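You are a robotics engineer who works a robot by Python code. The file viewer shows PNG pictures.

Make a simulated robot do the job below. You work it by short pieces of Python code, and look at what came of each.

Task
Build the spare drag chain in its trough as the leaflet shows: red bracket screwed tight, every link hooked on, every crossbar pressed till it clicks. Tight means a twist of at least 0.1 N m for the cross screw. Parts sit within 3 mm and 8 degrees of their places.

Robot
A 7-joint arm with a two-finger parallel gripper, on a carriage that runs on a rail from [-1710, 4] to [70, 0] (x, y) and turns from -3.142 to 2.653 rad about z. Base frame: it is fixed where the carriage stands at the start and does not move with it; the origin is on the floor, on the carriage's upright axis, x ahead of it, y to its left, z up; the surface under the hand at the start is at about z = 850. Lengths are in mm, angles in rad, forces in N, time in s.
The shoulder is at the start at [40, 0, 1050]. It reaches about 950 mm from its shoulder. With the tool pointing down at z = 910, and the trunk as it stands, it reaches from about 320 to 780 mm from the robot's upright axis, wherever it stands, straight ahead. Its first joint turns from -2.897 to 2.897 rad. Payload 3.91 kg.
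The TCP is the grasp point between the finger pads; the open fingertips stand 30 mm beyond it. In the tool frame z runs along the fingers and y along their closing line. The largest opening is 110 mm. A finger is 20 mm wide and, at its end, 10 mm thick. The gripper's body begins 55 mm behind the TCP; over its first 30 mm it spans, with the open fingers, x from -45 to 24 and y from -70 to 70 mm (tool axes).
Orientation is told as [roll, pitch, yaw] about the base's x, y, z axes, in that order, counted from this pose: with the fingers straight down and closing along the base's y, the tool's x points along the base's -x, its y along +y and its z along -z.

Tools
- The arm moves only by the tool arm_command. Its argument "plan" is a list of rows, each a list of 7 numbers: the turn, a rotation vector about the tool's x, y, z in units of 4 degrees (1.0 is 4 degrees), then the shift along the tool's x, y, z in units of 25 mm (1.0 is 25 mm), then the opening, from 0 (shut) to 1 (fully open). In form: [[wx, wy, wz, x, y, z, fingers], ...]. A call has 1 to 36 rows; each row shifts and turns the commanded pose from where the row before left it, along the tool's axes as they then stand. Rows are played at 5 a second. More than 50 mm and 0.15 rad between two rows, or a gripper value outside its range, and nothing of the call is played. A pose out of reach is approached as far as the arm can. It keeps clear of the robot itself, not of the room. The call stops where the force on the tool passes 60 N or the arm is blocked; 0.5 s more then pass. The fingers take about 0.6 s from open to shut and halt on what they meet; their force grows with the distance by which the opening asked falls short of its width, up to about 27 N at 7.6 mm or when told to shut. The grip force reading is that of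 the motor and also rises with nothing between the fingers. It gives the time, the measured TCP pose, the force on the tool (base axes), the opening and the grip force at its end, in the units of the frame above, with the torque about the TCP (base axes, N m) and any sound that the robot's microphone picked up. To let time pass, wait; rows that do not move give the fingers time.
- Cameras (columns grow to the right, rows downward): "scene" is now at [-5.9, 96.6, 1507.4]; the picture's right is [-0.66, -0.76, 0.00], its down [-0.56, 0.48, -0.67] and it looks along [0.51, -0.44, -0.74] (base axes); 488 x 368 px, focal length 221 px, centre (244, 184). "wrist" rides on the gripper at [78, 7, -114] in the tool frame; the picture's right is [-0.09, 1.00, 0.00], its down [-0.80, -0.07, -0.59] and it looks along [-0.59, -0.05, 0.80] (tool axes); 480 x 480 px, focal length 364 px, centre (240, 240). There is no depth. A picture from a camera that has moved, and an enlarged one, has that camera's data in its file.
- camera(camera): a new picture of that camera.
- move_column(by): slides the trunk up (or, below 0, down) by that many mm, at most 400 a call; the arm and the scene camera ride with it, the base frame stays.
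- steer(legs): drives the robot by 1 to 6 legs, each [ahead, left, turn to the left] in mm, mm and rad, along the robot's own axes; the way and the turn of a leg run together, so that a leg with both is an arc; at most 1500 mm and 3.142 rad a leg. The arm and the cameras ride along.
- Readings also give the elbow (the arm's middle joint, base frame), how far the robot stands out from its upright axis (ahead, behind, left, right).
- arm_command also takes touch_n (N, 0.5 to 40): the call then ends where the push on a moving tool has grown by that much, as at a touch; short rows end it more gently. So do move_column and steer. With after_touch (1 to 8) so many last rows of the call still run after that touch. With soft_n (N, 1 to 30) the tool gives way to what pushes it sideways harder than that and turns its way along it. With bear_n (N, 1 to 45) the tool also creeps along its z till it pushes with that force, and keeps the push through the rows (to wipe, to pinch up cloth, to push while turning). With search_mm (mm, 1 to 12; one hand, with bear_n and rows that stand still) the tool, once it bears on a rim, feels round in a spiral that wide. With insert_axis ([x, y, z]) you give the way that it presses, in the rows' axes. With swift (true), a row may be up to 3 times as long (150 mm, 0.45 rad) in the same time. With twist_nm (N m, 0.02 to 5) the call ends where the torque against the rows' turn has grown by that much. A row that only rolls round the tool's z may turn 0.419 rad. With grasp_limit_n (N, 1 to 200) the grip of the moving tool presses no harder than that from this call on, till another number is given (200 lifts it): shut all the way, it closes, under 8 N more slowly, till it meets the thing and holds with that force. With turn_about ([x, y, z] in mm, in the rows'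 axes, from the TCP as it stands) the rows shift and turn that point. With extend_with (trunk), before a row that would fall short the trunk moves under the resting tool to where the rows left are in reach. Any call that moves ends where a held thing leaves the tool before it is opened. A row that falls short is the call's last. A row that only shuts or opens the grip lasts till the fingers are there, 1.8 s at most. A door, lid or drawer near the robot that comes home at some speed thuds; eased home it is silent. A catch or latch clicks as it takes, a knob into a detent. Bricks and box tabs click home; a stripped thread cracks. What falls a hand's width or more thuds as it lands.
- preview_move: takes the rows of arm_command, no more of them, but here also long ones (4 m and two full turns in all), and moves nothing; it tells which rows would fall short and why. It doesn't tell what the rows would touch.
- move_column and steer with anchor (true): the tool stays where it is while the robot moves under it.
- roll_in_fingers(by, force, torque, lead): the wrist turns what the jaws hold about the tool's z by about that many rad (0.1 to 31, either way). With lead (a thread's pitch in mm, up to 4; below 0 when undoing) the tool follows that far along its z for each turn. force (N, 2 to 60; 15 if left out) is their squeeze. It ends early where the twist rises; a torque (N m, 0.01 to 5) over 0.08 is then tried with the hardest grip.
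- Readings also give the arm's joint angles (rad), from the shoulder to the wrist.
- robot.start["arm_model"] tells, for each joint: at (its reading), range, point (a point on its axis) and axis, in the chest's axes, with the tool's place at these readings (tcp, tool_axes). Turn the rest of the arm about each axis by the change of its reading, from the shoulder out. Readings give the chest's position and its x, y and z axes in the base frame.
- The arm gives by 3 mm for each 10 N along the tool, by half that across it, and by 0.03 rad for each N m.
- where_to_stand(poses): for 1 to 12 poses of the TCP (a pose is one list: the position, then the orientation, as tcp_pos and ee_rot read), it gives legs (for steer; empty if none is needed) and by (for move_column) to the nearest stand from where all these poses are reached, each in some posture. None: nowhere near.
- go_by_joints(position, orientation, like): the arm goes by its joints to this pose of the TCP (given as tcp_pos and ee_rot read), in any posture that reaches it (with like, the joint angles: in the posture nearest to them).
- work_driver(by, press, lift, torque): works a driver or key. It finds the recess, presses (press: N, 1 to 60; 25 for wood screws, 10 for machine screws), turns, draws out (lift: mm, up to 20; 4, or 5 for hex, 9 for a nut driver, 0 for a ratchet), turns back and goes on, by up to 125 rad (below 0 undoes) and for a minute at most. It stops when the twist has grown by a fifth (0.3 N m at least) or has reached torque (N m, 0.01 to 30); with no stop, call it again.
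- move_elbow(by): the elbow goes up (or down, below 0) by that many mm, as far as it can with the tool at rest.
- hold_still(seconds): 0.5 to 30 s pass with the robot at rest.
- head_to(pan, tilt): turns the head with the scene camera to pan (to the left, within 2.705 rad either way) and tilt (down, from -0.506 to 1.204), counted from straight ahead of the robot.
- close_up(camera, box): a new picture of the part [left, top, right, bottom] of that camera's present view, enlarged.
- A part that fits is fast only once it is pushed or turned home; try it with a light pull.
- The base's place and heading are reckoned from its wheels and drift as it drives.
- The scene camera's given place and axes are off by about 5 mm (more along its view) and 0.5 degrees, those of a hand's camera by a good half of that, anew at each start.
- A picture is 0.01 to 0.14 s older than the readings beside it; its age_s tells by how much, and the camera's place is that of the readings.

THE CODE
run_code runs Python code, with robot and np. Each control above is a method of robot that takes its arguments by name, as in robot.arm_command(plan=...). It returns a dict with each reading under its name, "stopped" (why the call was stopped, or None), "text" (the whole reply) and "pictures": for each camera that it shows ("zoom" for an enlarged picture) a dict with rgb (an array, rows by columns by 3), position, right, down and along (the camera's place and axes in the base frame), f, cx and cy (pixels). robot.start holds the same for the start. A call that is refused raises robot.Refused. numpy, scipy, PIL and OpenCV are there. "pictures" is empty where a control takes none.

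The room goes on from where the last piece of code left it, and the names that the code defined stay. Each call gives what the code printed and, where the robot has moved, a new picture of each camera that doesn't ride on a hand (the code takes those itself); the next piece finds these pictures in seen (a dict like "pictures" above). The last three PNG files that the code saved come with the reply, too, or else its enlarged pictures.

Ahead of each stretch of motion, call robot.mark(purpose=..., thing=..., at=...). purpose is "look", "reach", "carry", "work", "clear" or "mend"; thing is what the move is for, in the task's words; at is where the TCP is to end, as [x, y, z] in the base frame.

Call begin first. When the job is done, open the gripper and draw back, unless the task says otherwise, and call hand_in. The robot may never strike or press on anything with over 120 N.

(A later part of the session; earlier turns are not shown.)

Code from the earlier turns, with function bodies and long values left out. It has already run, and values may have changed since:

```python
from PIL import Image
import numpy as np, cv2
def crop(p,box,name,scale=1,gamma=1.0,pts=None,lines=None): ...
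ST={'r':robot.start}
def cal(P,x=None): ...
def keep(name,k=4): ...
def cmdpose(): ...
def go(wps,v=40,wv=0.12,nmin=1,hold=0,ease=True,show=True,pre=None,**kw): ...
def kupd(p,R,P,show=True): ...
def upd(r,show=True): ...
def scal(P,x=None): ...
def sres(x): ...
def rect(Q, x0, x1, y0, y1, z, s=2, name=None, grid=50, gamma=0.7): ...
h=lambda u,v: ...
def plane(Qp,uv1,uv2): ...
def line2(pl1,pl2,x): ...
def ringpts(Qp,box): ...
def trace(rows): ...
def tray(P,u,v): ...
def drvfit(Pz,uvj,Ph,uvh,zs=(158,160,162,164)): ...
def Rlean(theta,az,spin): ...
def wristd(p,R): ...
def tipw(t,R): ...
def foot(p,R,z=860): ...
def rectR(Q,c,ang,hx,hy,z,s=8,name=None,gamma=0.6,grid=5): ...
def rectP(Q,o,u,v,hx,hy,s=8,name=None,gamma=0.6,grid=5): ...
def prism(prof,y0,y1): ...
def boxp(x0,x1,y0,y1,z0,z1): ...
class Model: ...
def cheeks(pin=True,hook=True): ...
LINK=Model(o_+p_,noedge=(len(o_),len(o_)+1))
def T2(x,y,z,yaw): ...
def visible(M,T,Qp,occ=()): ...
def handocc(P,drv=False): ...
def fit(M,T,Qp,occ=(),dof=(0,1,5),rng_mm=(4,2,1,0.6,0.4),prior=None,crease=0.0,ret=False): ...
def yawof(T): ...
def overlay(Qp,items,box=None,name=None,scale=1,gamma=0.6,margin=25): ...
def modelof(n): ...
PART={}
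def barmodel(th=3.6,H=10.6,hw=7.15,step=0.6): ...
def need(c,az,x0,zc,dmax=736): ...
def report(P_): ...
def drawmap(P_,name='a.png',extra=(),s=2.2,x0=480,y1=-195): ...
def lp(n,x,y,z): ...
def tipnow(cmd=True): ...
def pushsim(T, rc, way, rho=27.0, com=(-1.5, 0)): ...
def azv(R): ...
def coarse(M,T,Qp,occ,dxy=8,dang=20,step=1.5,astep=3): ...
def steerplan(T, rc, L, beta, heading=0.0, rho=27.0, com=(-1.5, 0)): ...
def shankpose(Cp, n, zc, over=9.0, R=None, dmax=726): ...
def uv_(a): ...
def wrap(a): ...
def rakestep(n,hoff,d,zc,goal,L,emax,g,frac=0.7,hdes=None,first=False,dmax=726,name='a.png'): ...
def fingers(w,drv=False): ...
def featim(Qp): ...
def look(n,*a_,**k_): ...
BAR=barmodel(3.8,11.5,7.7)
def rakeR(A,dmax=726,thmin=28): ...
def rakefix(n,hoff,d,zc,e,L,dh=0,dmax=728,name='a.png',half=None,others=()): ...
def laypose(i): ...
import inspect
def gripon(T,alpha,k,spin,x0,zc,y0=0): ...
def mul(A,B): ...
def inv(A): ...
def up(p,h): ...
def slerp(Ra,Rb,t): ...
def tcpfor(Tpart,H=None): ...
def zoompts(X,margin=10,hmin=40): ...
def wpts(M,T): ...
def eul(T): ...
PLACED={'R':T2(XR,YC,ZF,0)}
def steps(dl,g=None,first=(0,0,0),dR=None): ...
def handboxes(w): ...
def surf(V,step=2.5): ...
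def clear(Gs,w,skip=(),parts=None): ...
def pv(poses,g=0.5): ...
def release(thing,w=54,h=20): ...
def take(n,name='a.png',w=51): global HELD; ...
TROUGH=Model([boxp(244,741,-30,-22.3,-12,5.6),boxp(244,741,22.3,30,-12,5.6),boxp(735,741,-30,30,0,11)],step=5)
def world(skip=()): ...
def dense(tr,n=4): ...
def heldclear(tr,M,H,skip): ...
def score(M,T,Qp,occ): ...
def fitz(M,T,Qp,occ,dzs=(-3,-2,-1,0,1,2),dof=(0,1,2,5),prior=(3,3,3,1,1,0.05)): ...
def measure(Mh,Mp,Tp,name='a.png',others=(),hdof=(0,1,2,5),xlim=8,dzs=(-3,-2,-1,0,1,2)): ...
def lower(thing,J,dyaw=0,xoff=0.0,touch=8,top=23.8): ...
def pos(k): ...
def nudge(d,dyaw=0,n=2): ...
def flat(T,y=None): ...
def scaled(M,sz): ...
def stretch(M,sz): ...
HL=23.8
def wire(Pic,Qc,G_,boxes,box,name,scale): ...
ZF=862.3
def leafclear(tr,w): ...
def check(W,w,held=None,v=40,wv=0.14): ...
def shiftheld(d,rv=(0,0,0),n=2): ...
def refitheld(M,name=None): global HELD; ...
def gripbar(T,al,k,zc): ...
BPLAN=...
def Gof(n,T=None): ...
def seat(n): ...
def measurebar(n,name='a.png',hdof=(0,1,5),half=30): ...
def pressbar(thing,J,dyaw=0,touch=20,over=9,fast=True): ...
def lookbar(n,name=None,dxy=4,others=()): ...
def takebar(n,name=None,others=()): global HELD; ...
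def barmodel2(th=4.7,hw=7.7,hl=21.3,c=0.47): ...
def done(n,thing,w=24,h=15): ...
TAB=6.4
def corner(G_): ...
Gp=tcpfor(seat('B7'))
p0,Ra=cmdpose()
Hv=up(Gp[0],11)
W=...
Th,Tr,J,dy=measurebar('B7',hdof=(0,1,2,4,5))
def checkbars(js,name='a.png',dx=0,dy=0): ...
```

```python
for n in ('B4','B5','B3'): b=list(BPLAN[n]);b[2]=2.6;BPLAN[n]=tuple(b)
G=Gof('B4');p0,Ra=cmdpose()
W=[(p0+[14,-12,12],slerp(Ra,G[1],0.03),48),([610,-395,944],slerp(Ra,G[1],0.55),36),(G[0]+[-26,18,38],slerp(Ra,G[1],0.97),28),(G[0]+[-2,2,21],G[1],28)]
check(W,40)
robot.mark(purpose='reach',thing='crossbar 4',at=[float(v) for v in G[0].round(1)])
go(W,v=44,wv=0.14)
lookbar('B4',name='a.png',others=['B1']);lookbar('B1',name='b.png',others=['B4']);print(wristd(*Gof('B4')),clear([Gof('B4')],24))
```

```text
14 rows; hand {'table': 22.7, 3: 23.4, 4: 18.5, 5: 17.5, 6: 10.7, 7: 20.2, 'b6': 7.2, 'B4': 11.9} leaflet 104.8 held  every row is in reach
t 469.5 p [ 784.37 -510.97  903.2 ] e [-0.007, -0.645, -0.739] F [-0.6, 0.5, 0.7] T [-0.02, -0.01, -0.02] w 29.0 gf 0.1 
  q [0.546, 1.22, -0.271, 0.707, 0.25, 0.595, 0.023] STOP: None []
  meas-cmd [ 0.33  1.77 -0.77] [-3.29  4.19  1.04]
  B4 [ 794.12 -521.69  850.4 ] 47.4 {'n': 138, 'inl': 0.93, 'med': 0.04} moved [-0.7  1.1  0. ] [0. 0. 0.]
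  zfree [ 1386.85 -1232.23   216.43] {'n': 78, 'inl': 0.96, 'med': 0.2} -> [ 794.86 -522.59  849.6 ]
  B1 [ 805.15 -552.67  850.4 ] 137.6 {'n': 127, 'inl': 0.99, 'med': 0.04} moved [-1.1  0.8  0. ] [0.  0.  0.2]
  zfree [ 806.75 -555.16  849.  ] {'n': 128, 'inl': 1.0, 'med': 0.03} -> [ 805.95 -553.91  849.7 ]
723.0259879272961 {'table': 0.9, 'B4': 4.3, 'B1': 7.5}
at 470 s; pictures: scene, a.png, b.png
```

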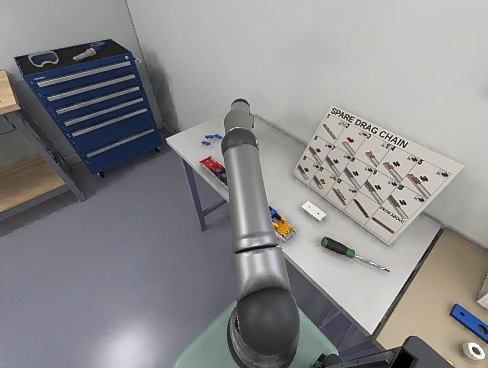

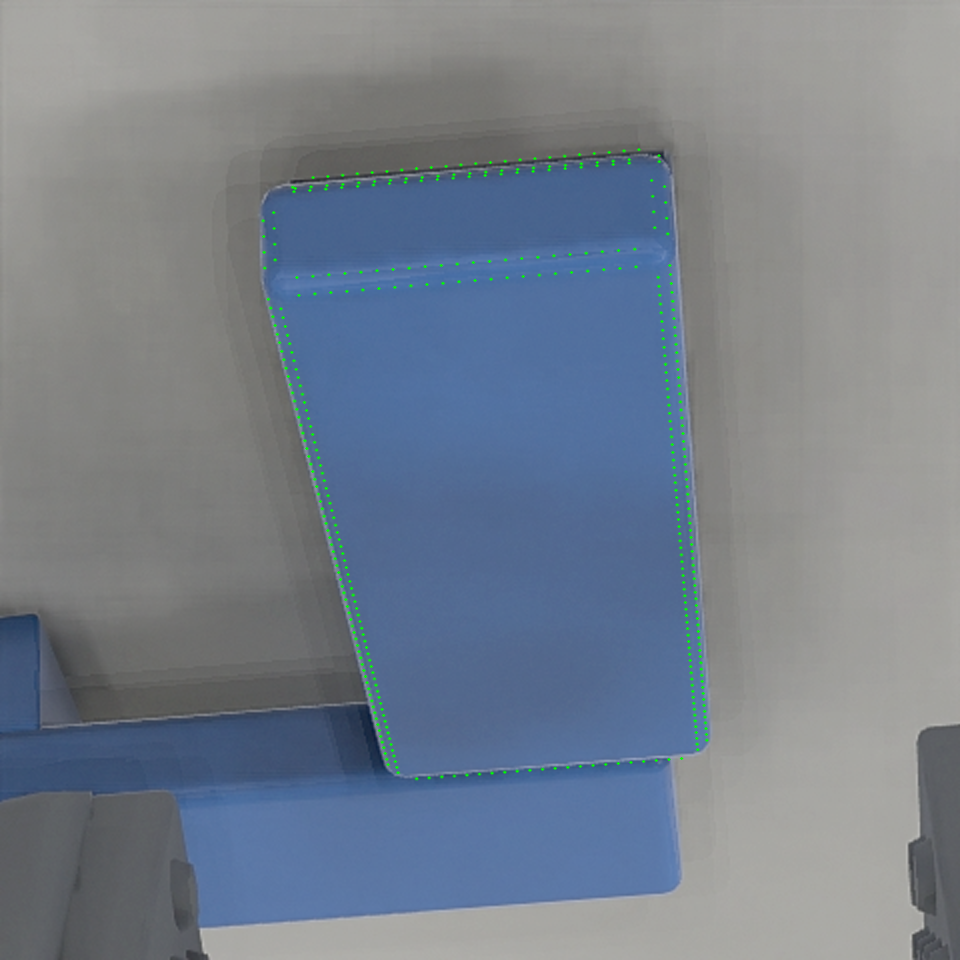

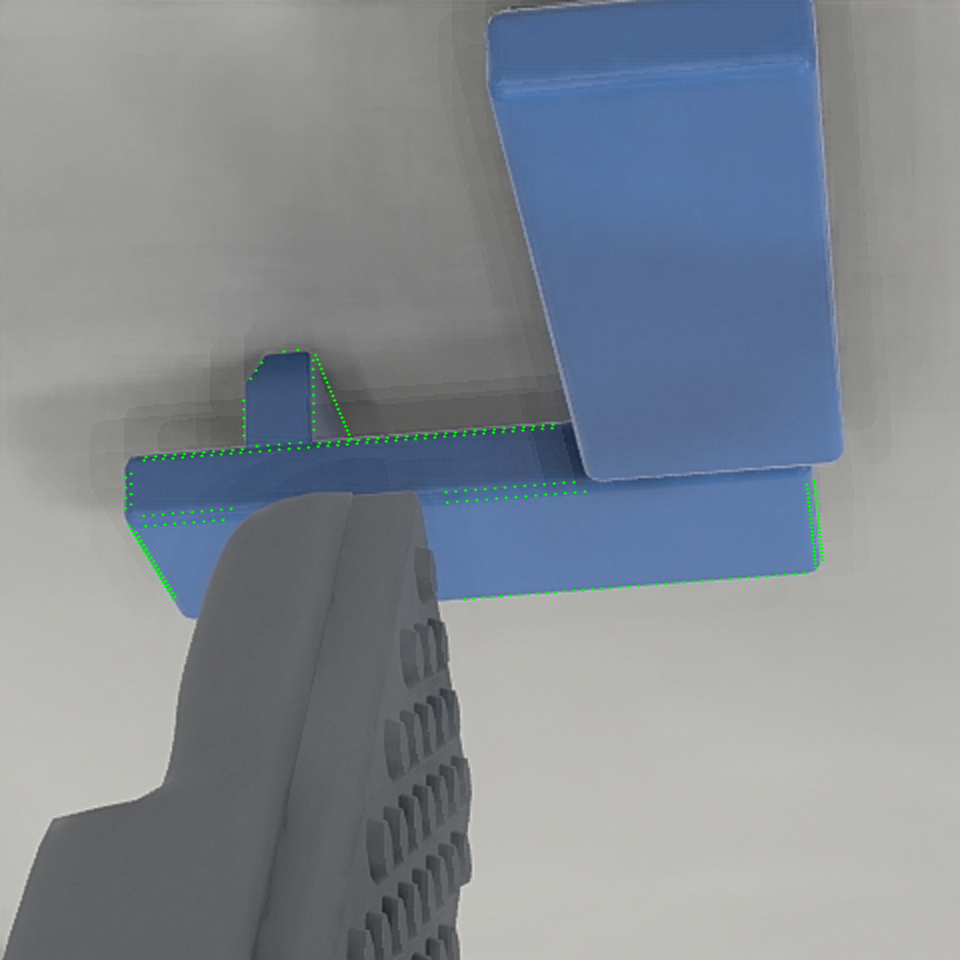

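```python
exec(inspect.getsource(lookbar).replace("rng_mm=(0.8,0.6,0.4))","rng_mm=(0.8,0.6,0.4),prior=(1.5,1.5,1,1,1,0.02))"),globals())
takebar('B4',name='b.png',others=['B1'])
S_=seat('B4');Gp=tcpfor((S_[0]+[0.3,1.0,0],S_[1])); p0,Ra=cmdpose();Hv=up(Gp[0],11)
W=[(p0+[-6,6,20],slerp(Ra,Gp[1],0.02),0),([650,-395,Hv[2]+10],slerp(Ra,Gp[1],0.45),0),(Hv+[24,-14,13],slerp(Ra,Gp[1],0.98),0),(Hv,Gp[1],0)]
check(W,15,'B4')
robot.mark(purpose='carry',thing='crossbar 4',at=[float(v) for v in Gp[0].round(1)])
go(W,v=42,wv=0.14,hold=1); del PART['B4']
Th,Tr,J,dy=measurebar('B4')
```

```text
t 470.4 p [ 786.   -513.15  882.62] e [-0.006, -0.645, -0.739] F [-0.5, -0.6, -0.3] T [-0.04, -0.05, 0.02] w 24.2 gf 0.1 
  q [0.552, 1.26, -0.267, 0.681, 0.251, 0.581, 0.024] STOP: None []
  meas-cmd [-0.1   1.39 -0.35] [-2.77  3.96  0.61]
t 470.9 p [ 786.82 -514.11  883.38] e [0.002, -0.645, -0.743] F [-0.9, 0.1, 0.5] T [-0.04, 0.01, -0.01] w 15.0 gf 27.1 
  q [0.555, 1.262, -0.262, 0.672, 0.253, 0.583, 0.023] STOP: None ['mean force: [0.11, -0.12, -0.17]']
  meas-cmd [0.71 0.28 0.51] [ 2.01 -0.49  0.76]
  B4 [ 795.38 -521.94  850.4 ] 46.7 {'n': 128, 'inl': 0.96, 'med': 0.14} moved [0.5 0.6 0. ] [ 0.   0.  -0.7]
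  zfree [ 794.14 -520.65  851.27] {'n': 125, 'inl': 0.82, 'med': 0.09} -> [ 794.76 -521.29  850.83]
 HELD [11.01  0.01 32.44] nominal [10.1  -0.   33.18] [-0.11  0.02 -0.77]
13 rows; hand {'table': 6.6, 'B1': 13.0, 2: 23.9, 3: 14.4, 4: 14.0, 5: 13.9, 'b6': 12.8, 6: 16.1} leaflet 139.0 held {'B1': 3.6, 3: 18.0, 4: 8.3, 5: 4.7, 6: 10.6} every row is in reach
t 473.9 p [ 463.63 -248.3   922.45] e [-0.0, -0.646, -1.555] F [-0.7, -0.2, -0.4] T [0.01, 0.01, 0.02] w 15.0 gf 27.3 
  q [-0.625, 0.754, -1.171, 2.306, 0.346, 0.241, 0.899] STOP: None []
  meas-cmd [-0.65 -0.8  -0.79] [-1.81  1.78  2.26]
 bar [ 463.73 -259.15  889.93] [-0.1   0.1   0.44] {'n': 122, 'inl': 0.96, 'med': 0.2} slip [-0.07 -0.08  0.05]
 link [ 464.94 -257.78  861.95] [0.  0.  0.1] {'n': 251, 'inl': 0.96, 'med': 0.07} 0.47 was [ 464.2 -259.2  862.3]
 bar-seat [-1.21 -1.37 10.58] dyaw 0.34
at 474 s; pictures: scene, b.png, a.png
```

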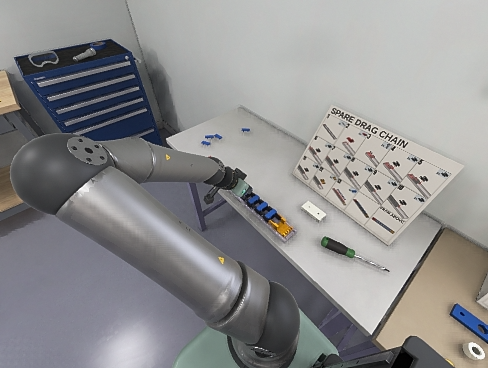

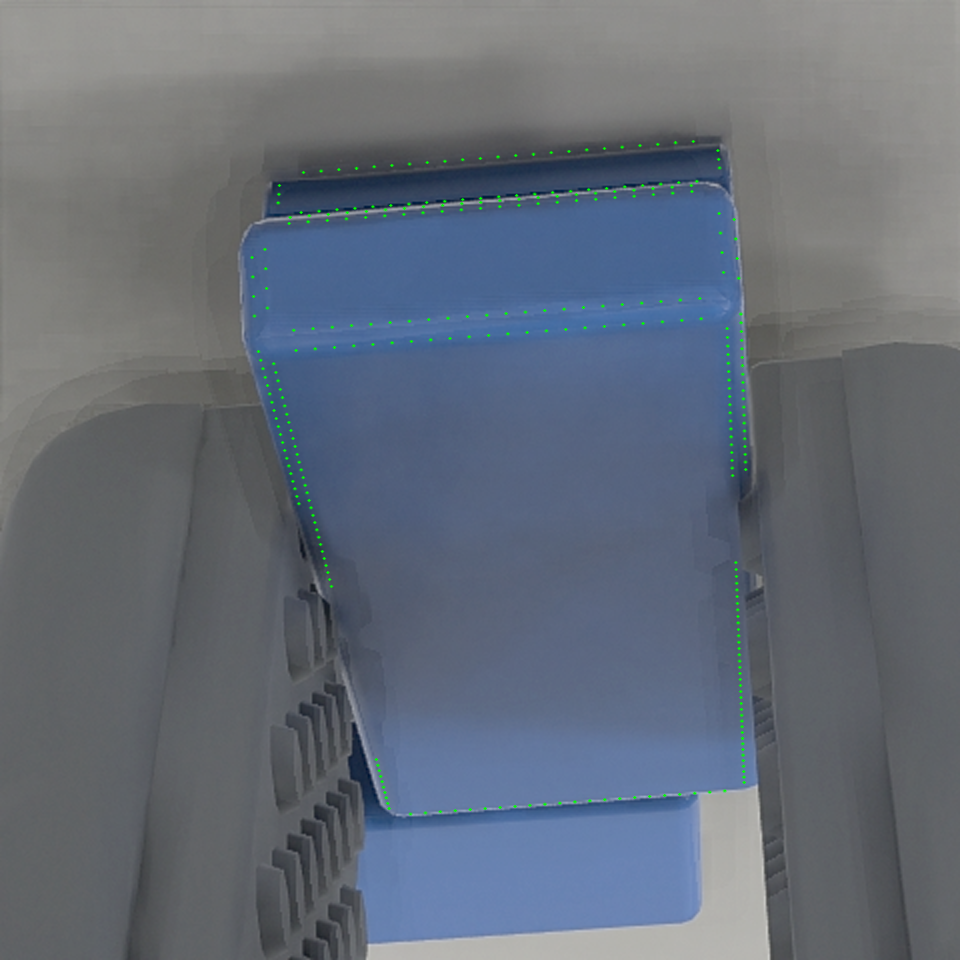

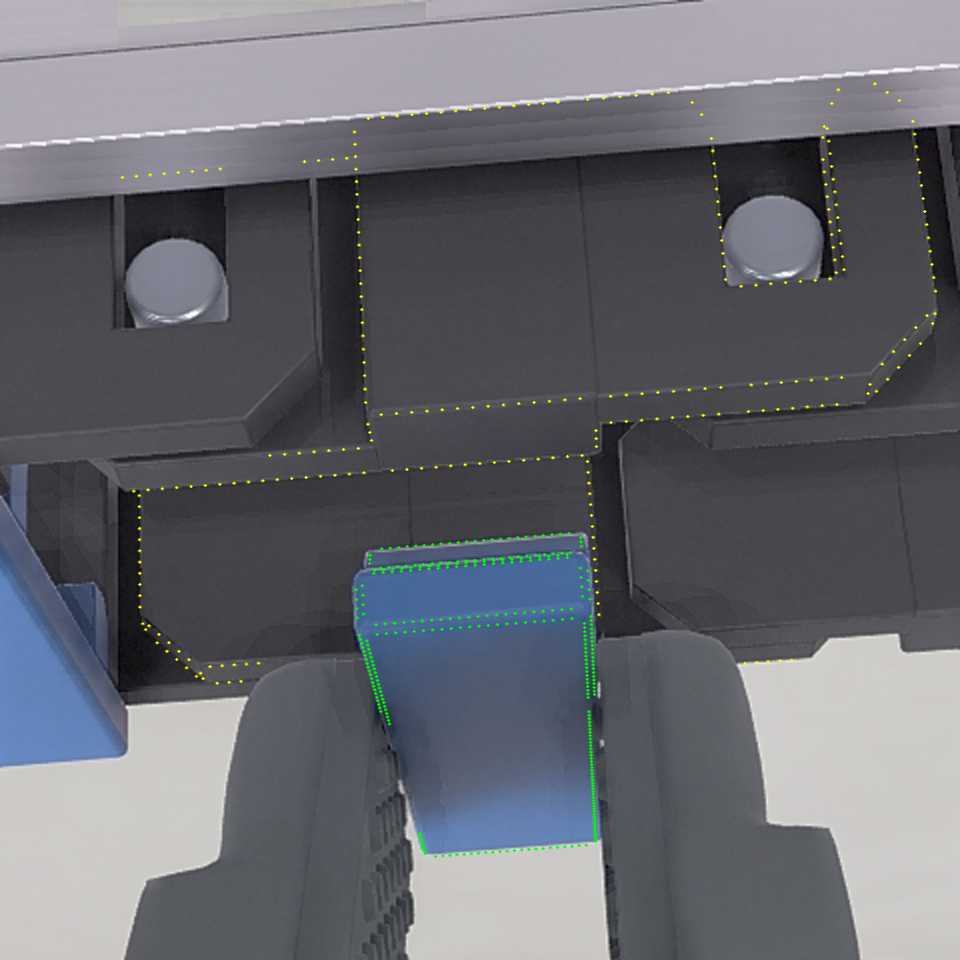

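```python
r=pressbar('crossbar 4',np.array([-0.9,-0.8,J[2]]),0.2)
Th,Tr,J,dy=measurebar('B4',name='b.png')
checkbars([6],dx=0.8,dy=1.2)
```

```text
t 476.6 p [ 465.23 -246.58  913.44] e [0.003, -0.646, -1.556] F [-1.1, 1.8, 2.9] T [0.04, -0.01, 0.03] w 15.0 gf 26.9 
  q [-0.606, 0.768, -1.138, 2.306, 0.36, 0.22, 0.904] STOP: stopped in row 11: the force on the tool changed by as much as was asked; the commanded po ['heard: snap']
  meas-cmd [0.07 0.19 0.  ] [-0.82 -0.5   6.52]
 went down 9.6 of 10.6
 bar [ 465.53 -256.7   880.91] [-0.05 -0.03  0.96] {'n': 96, 'inl': 0.97, 'med': 0.06} slip [ 0.48  0.05 -0.36]
 link [ 465.41 -257.85  862.85] [0.   0.   0.45] {'n': 196, 'inl': 0.99, 'med': 0.07} 0.46 was [ 464.2 -259.2  862.3]
 bar-seat [0.12 1.15 0.66] dyaw 0.51
6 link [ 423.84 -257.31  862.78] -0.03 {'n': 226, 'inl': 0.97, 'med': 0.1} bar off [1.28 3.27 2.08] {'n': 196, 'inl': 0.92, 'med': 0.06}
at 477 s; pictures: scene, b.png, a.png
```

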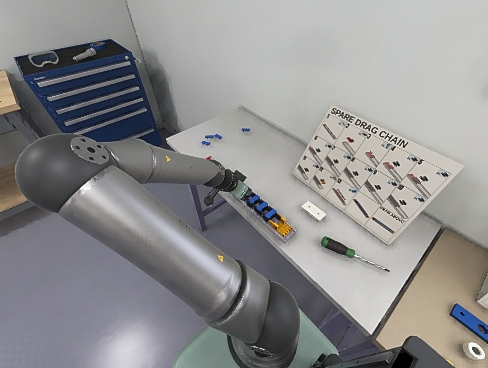

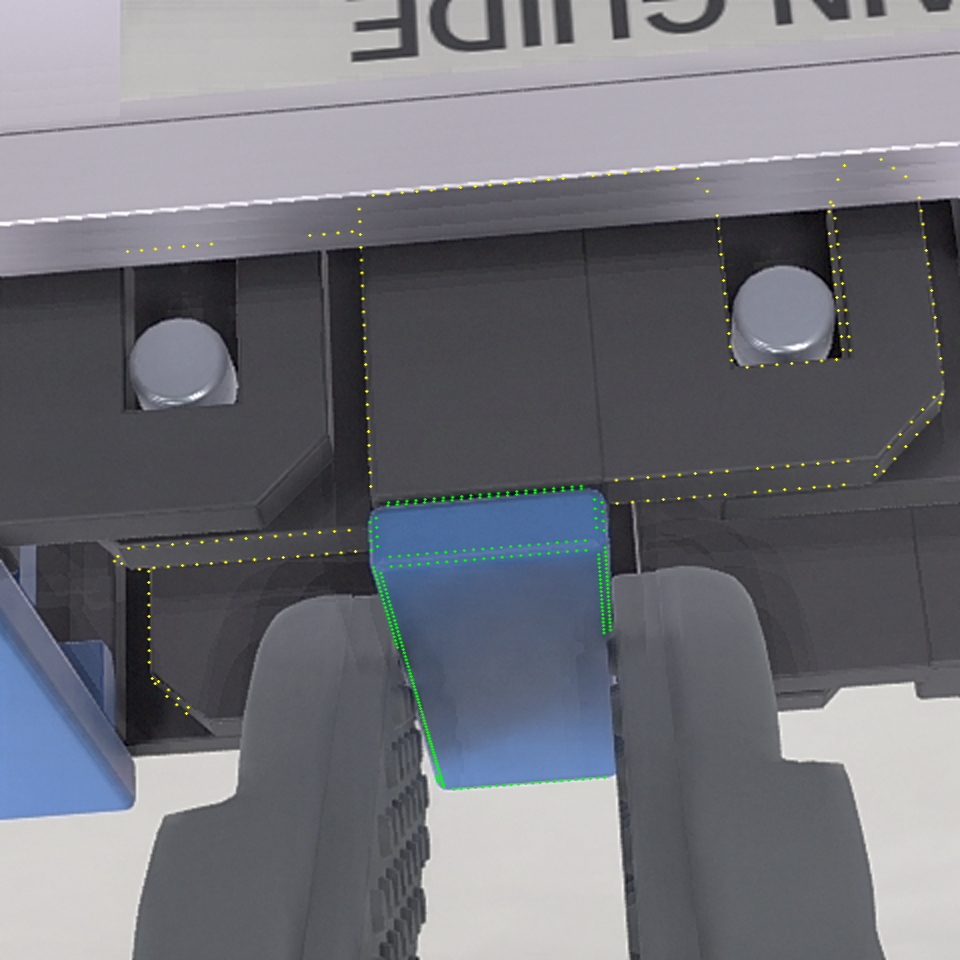

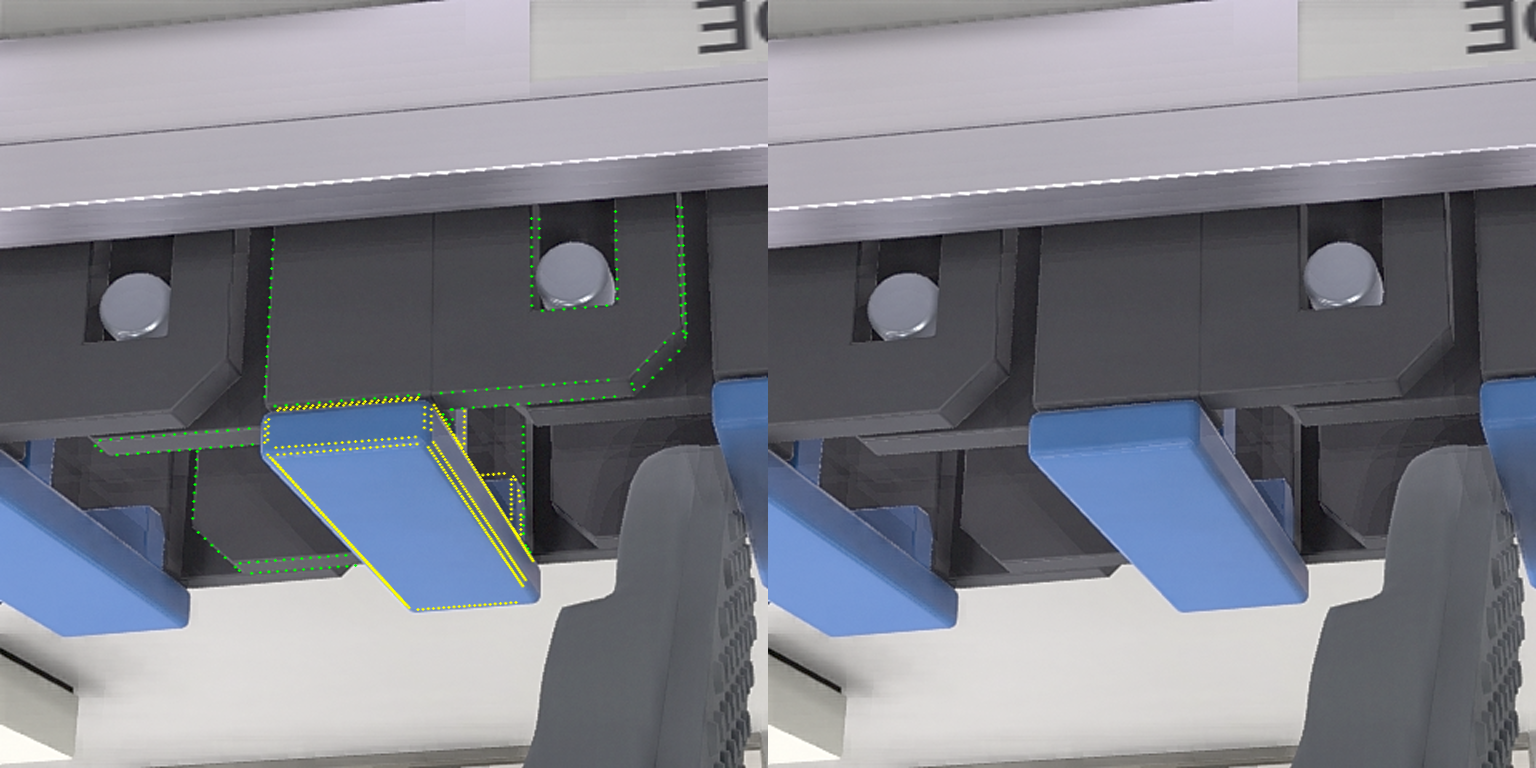

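```python
G=Gof('B5');done('B4','crossbar 4');p0,Ra=cmdpose()
W=[(p0+[16,-4,12],slerp(Ra,G[1],0.03),24),([665,-300,946],slerp(Ra,G[1],0.55),26),(G[0]+[-32,-4,42],slerp(Ra,G[1],0.97),28),(G[0]+[-3,-1,21],G[1],28)]
check(W,28)
robot.mark(purpose='reach',thing='crossbar 5',at=[float(v) for v in G[0].round(1)])
go(W,v=44,wv=0.14)
lookbar('B5',name='a.png');print(wristd(*Gof('B5')),clear([Gof('B5')],24))
P=keep('B5h',2); Image.fromarray(P['rgb'][:660]).save('b.png')
```

```text
t 478.0 p [ 464.55 -247.16  927.58] e [0.003, -0.646, -1.556] F [0.6, 0.5, -0.3] T [0.0, 0.0, 0.0] w 24.0 gf 0.1 
  q [-0.639, 0.749, -1.187, 2.304, 0.342, 0.253, 0.899] STOP: None []
  meas-cmd [-0.61 -0.39 -0.86] [-0.81 -0.61  6.19]
17 rows; hand {'table': 22.7, 'R': 20.6, 1: 20.9, 2: 20.2, 3: 19.3, 4: 18.5, 5: 19.1, 6: 20.0, 7: 24.7, 'b6': 14.8, 'b5': 7.4, 'B5': 9.1, 'B2': 19.8} leaflet 162.9 held  every row is in reach
t 482.1 p [ 836.25 -342.99  904.38] e [0.003, -0.627, 0.441] F [0.1, 0.7, 0.0] T [0.0, -0.03, -0.02] w 28.1 gf 0.0 
  q [0.787, 1.349, 0.836, 0.599, -0.302, 0.983, -0.997] STOP: None []
  meas-cmd [-0.14 -0.89  0.23] [ 1.96  2.37 -0.03]
  B5 [ 848.96 -336.49  850.4 ] -64.6 {'n': 210, 'inl': 1.0, 'med': 0.11} moved [-0.9 -0.4  0. ] [0. 0. 0.]
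  zfree [ 847.31 -337.2   851.69] {'n': 210, 'inl': 0.97, 'med': 0.03} -> [ 848.13 -336.84  851.05]
729.2198440390023 {'table': 2.3, 'B5': 4.3, 'B2': 12.9}
at 482 s; pictures: scene, a.png, b.png
```

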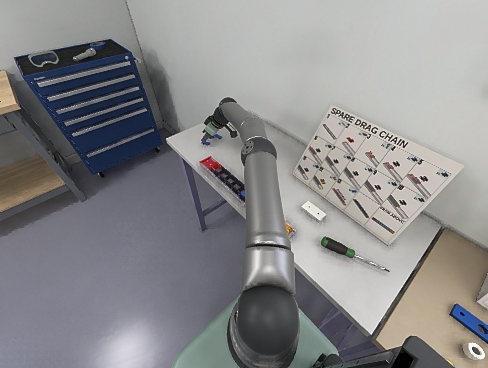

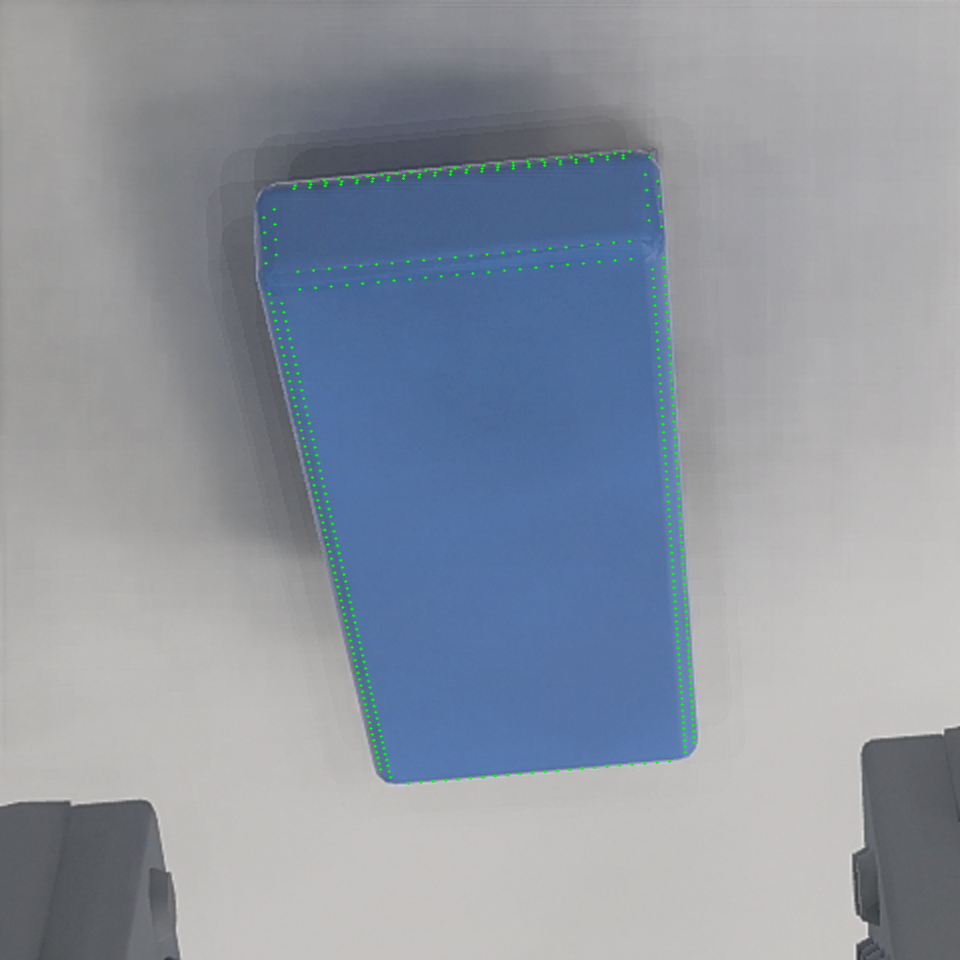

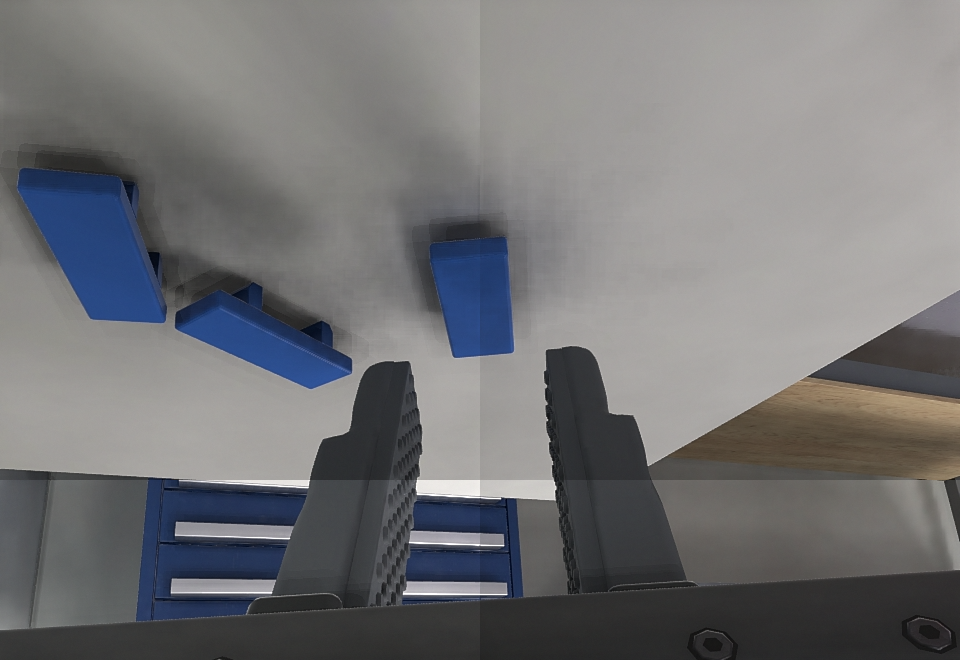

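```python
M=barmodel2(4.7,hw=7.83)
for a_ in ('N1','N2','P','T','parts','planes'): setattr(BAR,a_,getattr(M,a_))
lookbar('B5',dxy=2);lookbar('B2',dxy=4,others=['B3']);lookbar('B3',dxy=4,others=['B2'])
takebar('B5',name='b.png')
S_=seat('B5');Gp=tcpfor((S_[0]+[0,-0.5,0],S_[1])); p0,Ra=cmdpose();Hv=up(Gp[0],11)
W=[(p0+[-10,0,24],slerp(Ra,Gp[1],0.02),0),([690,-312,Hv[2]+12],slerp(Ra,Gp[1],0.45),0),(Hv+[26,-6,13],slerp(Ra,Gp[1],0.98),0),(Hv,Gp[1],0)]
check(W,15,'B5')
robot.mark(purpose='carry',thing='crossbar 5',at=[float(v) for v in Gp[0].round(1)])
go(W,v=42,wv=0.14,hold=1); del PART['B5']
Th,Tr,J,dy=measurebar('B5');print(ST['r']['elbow'])
```

```text
B5 [ 848.96 -336.53  850.4 ] -64.5 {'n': 210, 'inl': 1.0, 'med': 0.03} moved [0.8 0.3 0. ] [0.  0.  0.1]
  zfree [ 848.93 -336.54  850.42] {'n': 210, 'inl': 1.0, 'med': 0.03} -> [ 848.94 -336.53  850.41]
  B2 [ 880.5  -379.09  850.4 ] -35.7 {'n': 215, 'inl': 0.97, 'med': 0.04} moved [-1.6 -1.   0. ] [ 0.   0.  -0.1]
  zfree [ 880.84 -379.06  850.21] {'n': 215, 'inl': 0.97, 'med': 0.03} -> [ 880.67 -379.08  850.31]
  B3 [ 852.73 -413.52  850.4 ] 99.1 {'n': 213, 'inl': 0.99, 'med': 0.04} moved [-1.7 -1.1  0. ] [ 0.   0.  -0.2]
  zfree [ 852.46 -413.46  850.6 ] {'n': 213, 'inl': 0.99, 'med': 0.05} -> [ 852.6  -413.49  850.5 ]
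t 483.0 p [ 839.   -340.72  882.75] e [0.003, -0.627, 0.441] F [0.6, -0.4, -0.8] T [0.02, -0.01, -0.01] w 24.1 gf 0.1 
  q [0.777, 1.382, 0.831, 0.586, -0.3, 0.962, -1.011] STOP: None []
  meas-cmd [ 0.54  0.81 -0.4 ] [ 1.9   2.27 -2.05]
t 483.5 p [ 838.93 -340.95  882.89] e [0.003, -0.627, 0.441] F [0.5, 0.3, -0.1] T [-0.01, -0.01, 0.03] w 14.9 gf 27.3 
  q [0.777, 1.382, 0.831, 0.585, -0.3, 0.963, -1.011] STOP: None ['mean force: [-0.26, 0.37, -0.05]']
  meas-cmd [ 0.44  0.51 -0.14] [ 1.81  2.26 -2.2 ]
  B5 [ 848.85 -336.14  850.4 ] -64.7 {'n': 121, 'inl': 1.0, 'med': 0.04} moved [-0.1  0.4  0. ] [ 0.   0.  -0.1]
  zfree [ 848.47 -336.31  850.57] {'n': 121, 'inl': 0.98, 'med': 0.03} -> [ 848.66 -336.23  850.48]
 HELD [10.26  0.02 32.59] nominal [ 9.85  0.   33.33] [-0.11 -0.13 -0.02]
12 rows; hand {'table': 6.2, 'B2': 18.6, 'R': 16.9, 1: 15.5, 2: 14.0, 3: 14.0, 4: 14.0, 'b5': 13.1, 5: 16.1} leaflet 93.5 held {'R': 16.1, 1: 17.0, 2: 17.7, 3: 8.3, 4: 4.8, 5: 10.7} every row is in reach
t 486.4 p [ 505.72 -269.77  922.68] e [0.008, -0.631, 1.569] F [-1.1, -0.5, 0.9] T [-0.03, -0.05, -0.01] w 14.9 gf 27.2 
  q [1.501, 1.08, 1.143, 1.662, -0.41, 1.274, -1.868] STOP: None []
  meas-cmd [-0.33  0.74 -0.42] [3.5  3.42 2.47]
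 bar [ 505.59 -258.79  890.32] [ 0.2   0.2  -0.15] {'n': 121, 'inl': 0.93, 'med': 0.09} slip [-0.05 -0.11  0.03]
 link [ 506.88 -260.98  862.67] [ 0.    0.   -0.37] {'n': 247, 'inl': 0.97, 'med': 0.07} 0.54 was [ 506.  -259.2  862.3]
 bar-seat [-1.29  2.19 10.24] dyaw 0.22
[173.7, -337.0, 1214.4]
at 486 s; pictures: scene, b.png, a.png
```

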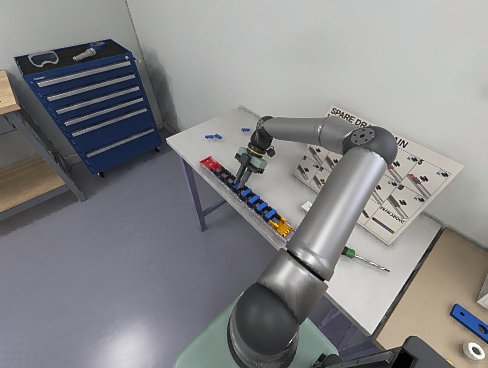

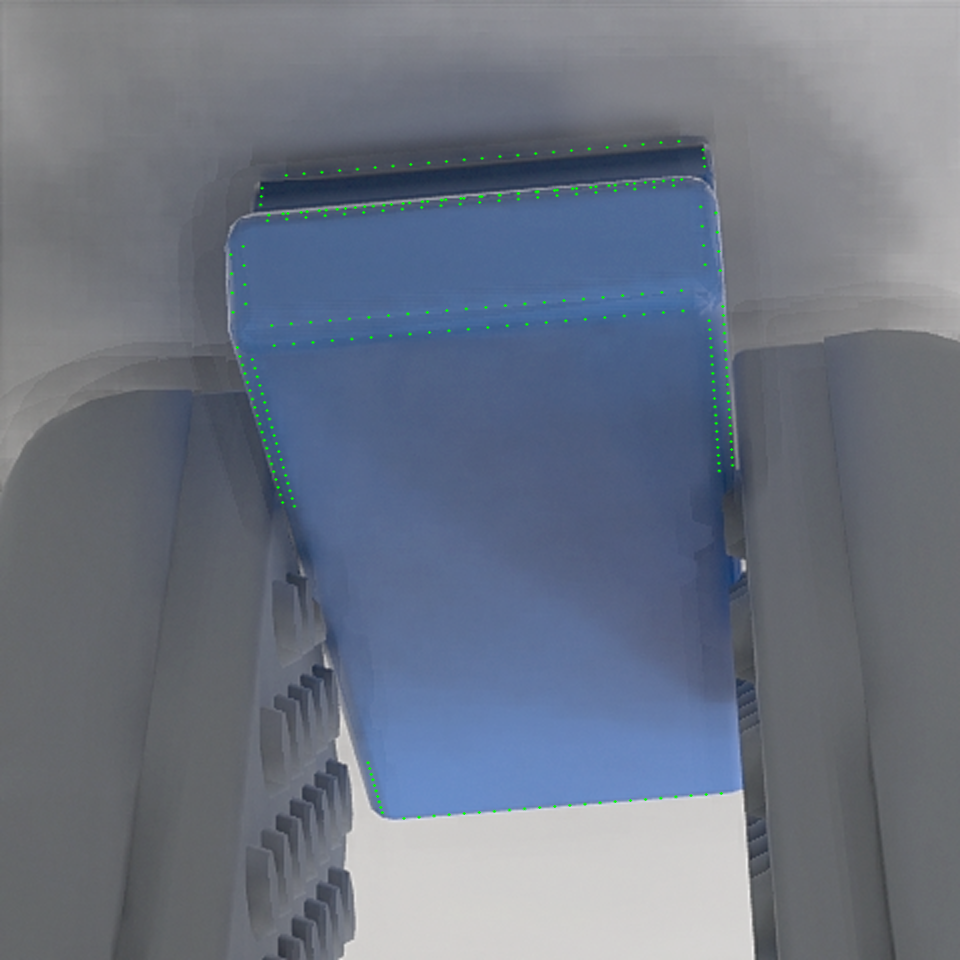

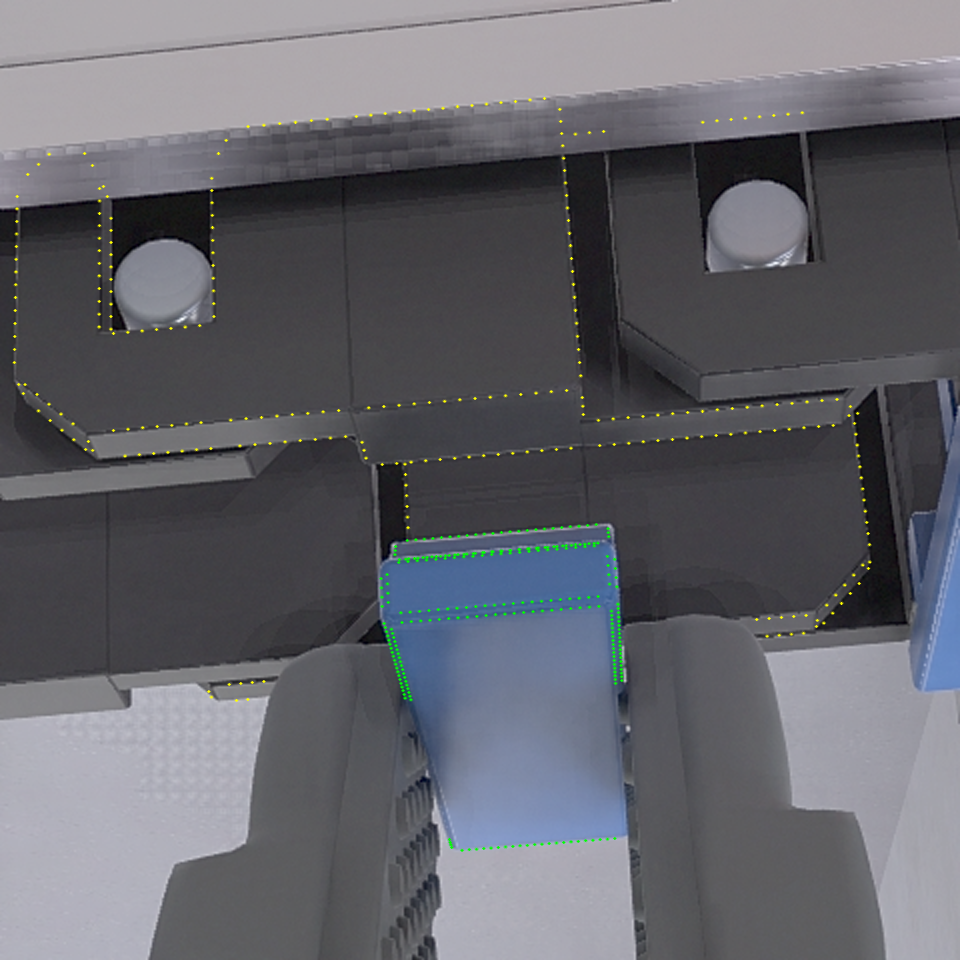

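```python
r=pressbar('crossbar 5',np.array([-0.9,1.9,J[2]]),0.1)
Th,Tr,J,dy=measurebar('B5',name='a.png')
```

```text
t 489.2 p [ 507.33 -271.74  912.18] e [0.005, -0.631, 1.57] F [1.0, 1.8, 2.1] T [0.07, -0.04, -0.01] w 14.9 gf 26.8 
  q [1.492, 1.096, 1.127, 1.655, -0.419, 1.262, -1.876] STOP: stopped in row 11: the force on the tool changed by as much as was asked; the commanded po ['heard: snap']
  meas-cmd [0.42 0.62 0.  ] [4.11 1.15 3.72]
 went down 10.8 of 10.2
 bar [ 507.08 -260.86  879.82] [0.24 0.07 0.29] {'n': 94, 'inl': 0.96, 'med': 0.11} slip [ 0.05  0.08 -0.04]
 link [ 507.09 -261.03  862.27] [ 0.    0.   -0.33] {'n': 171, 'inl': 0.97, 'med': 0.07} 0.5 was [ 506.  -259.2  862.3]
 bar-seat [-0.    0.17  0.15] dyaw 0.62
at 489 s; pictures: scene, a.png
```

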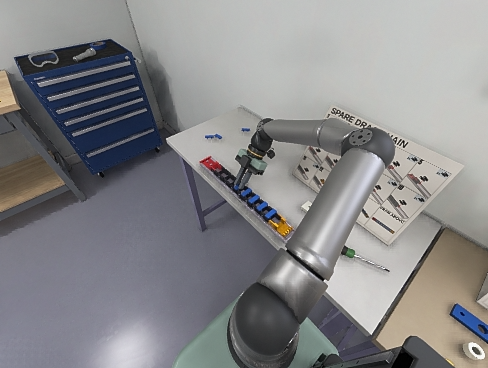

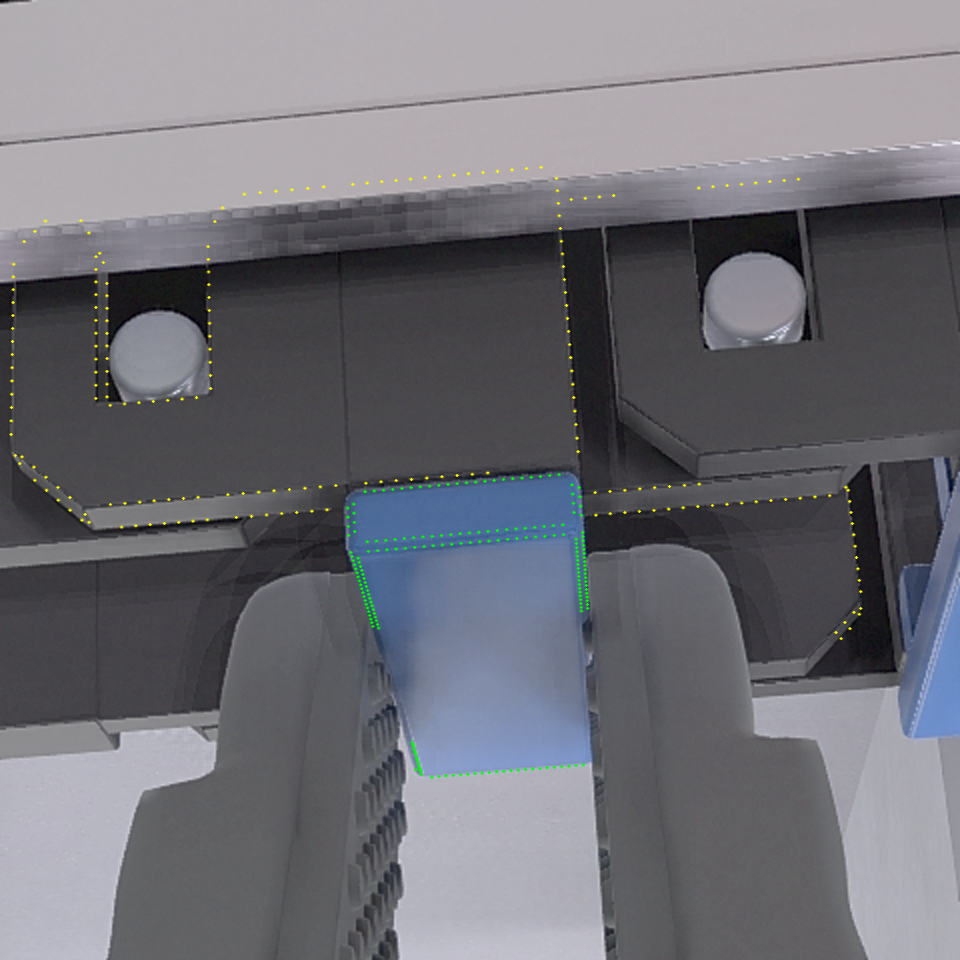

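```python
G=Gof('B3');print(wristd(*G),clear([G],24));done('B5','crossbar 5');p0,Ra=cmdpose()
W=[(p0+[16,-6,12],slerp(Ra,G[1],0.03),24),([685,-345,944],slerp(Ra,G[1],0.55),26),(G[0]+[-32,8,38],slerp(Ra,G[1],0.97),27),(G[0]+[-4,0,21],G[1],27)]
check(W,27)
robot.mark(purpose='reach',thing='crossbar 6',at=[float(v) for v in G[0].round(1)])
go(W,v=44,wv=0.14)
lookbar('B3',name='a.png',others=['B2']);lookbar('B2',name='b.png',others=['B3']);print(wristd(*Gof('B3')),clear([Gof('B3')],24))
```

```text
731.9791756645718 {'table': 1.8, 'B3': 4.3, 'B2': 3.3}
t 490.6 p [ 506.19 -273.02  926.7 ] e [0.003, -0.631, 1.57] F [-0.4, 0.5, -0.6] T [-0.02, 0.02, -0.04] w 24.2 gf 0.1 
  q [1.501, 1.075, 1.143, 1.651, -0.401, 1.283, -1.874] STOP: None []
  meas-cmd [-0.75 -0.7  -0.48] [3.75 0.11 2.78]
13 rows; hand {'table': 22.8, 2: 15.4, 3: 15.2, 4: 15.6, 5: 16.0, 6: 24.6, 'b5': 14.9, 'b4': 6.8, 'B3': 9.1, 'B2': 21.4} leaflet 84.6 held  every row is in reach
t 494.0 p [ 834.99 -415.84  903.37] e [-0.0, -0.754, 0.159] F [0.8, 0.0, 0.4] T [0.0, 0.01, 0.02] w 27.2 gf 0.1 
  q [0.857, 1.354, 0.784, 0.62, -0.211, 0.763, -0.885] STOP: None []
  meas-cmd [-0.18 -0.2   0.51] [ 0.33 -3.79  0.22]
  B3 [ 851.76 -413.2   850.4 ] 99.2 {'n': 215, 'inl': 0.89, 'med': 0.03} moved [-0.8  0.3  0. ] [0.  0.  0.1]
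  zfree [ 852.14 -413.16  850.21] {'n': 215, 'inl': 0.89, 'med': 0.02} -> [ 851.95 -413.18  850.3 ]
  B2 [ 879.69 -378.76  850.4 ] -35.8 {'n': 190, 'inl': 1.0, 'med': 0.16} moved [-1.   0.3  0. ] [ 0.   0.  -0.2]
  zfree [ 882.2  -378.05  849.35] {'n': 190, 'inl': 1.0, 'med': 0.04} -> [ 880.94 -378.4   849.88]
731.4441817174697 {'table': 1.6, 'B3': 4.3, 'B2': 4.2}
at 494 s; pictures: scene, a.png, b.png
```

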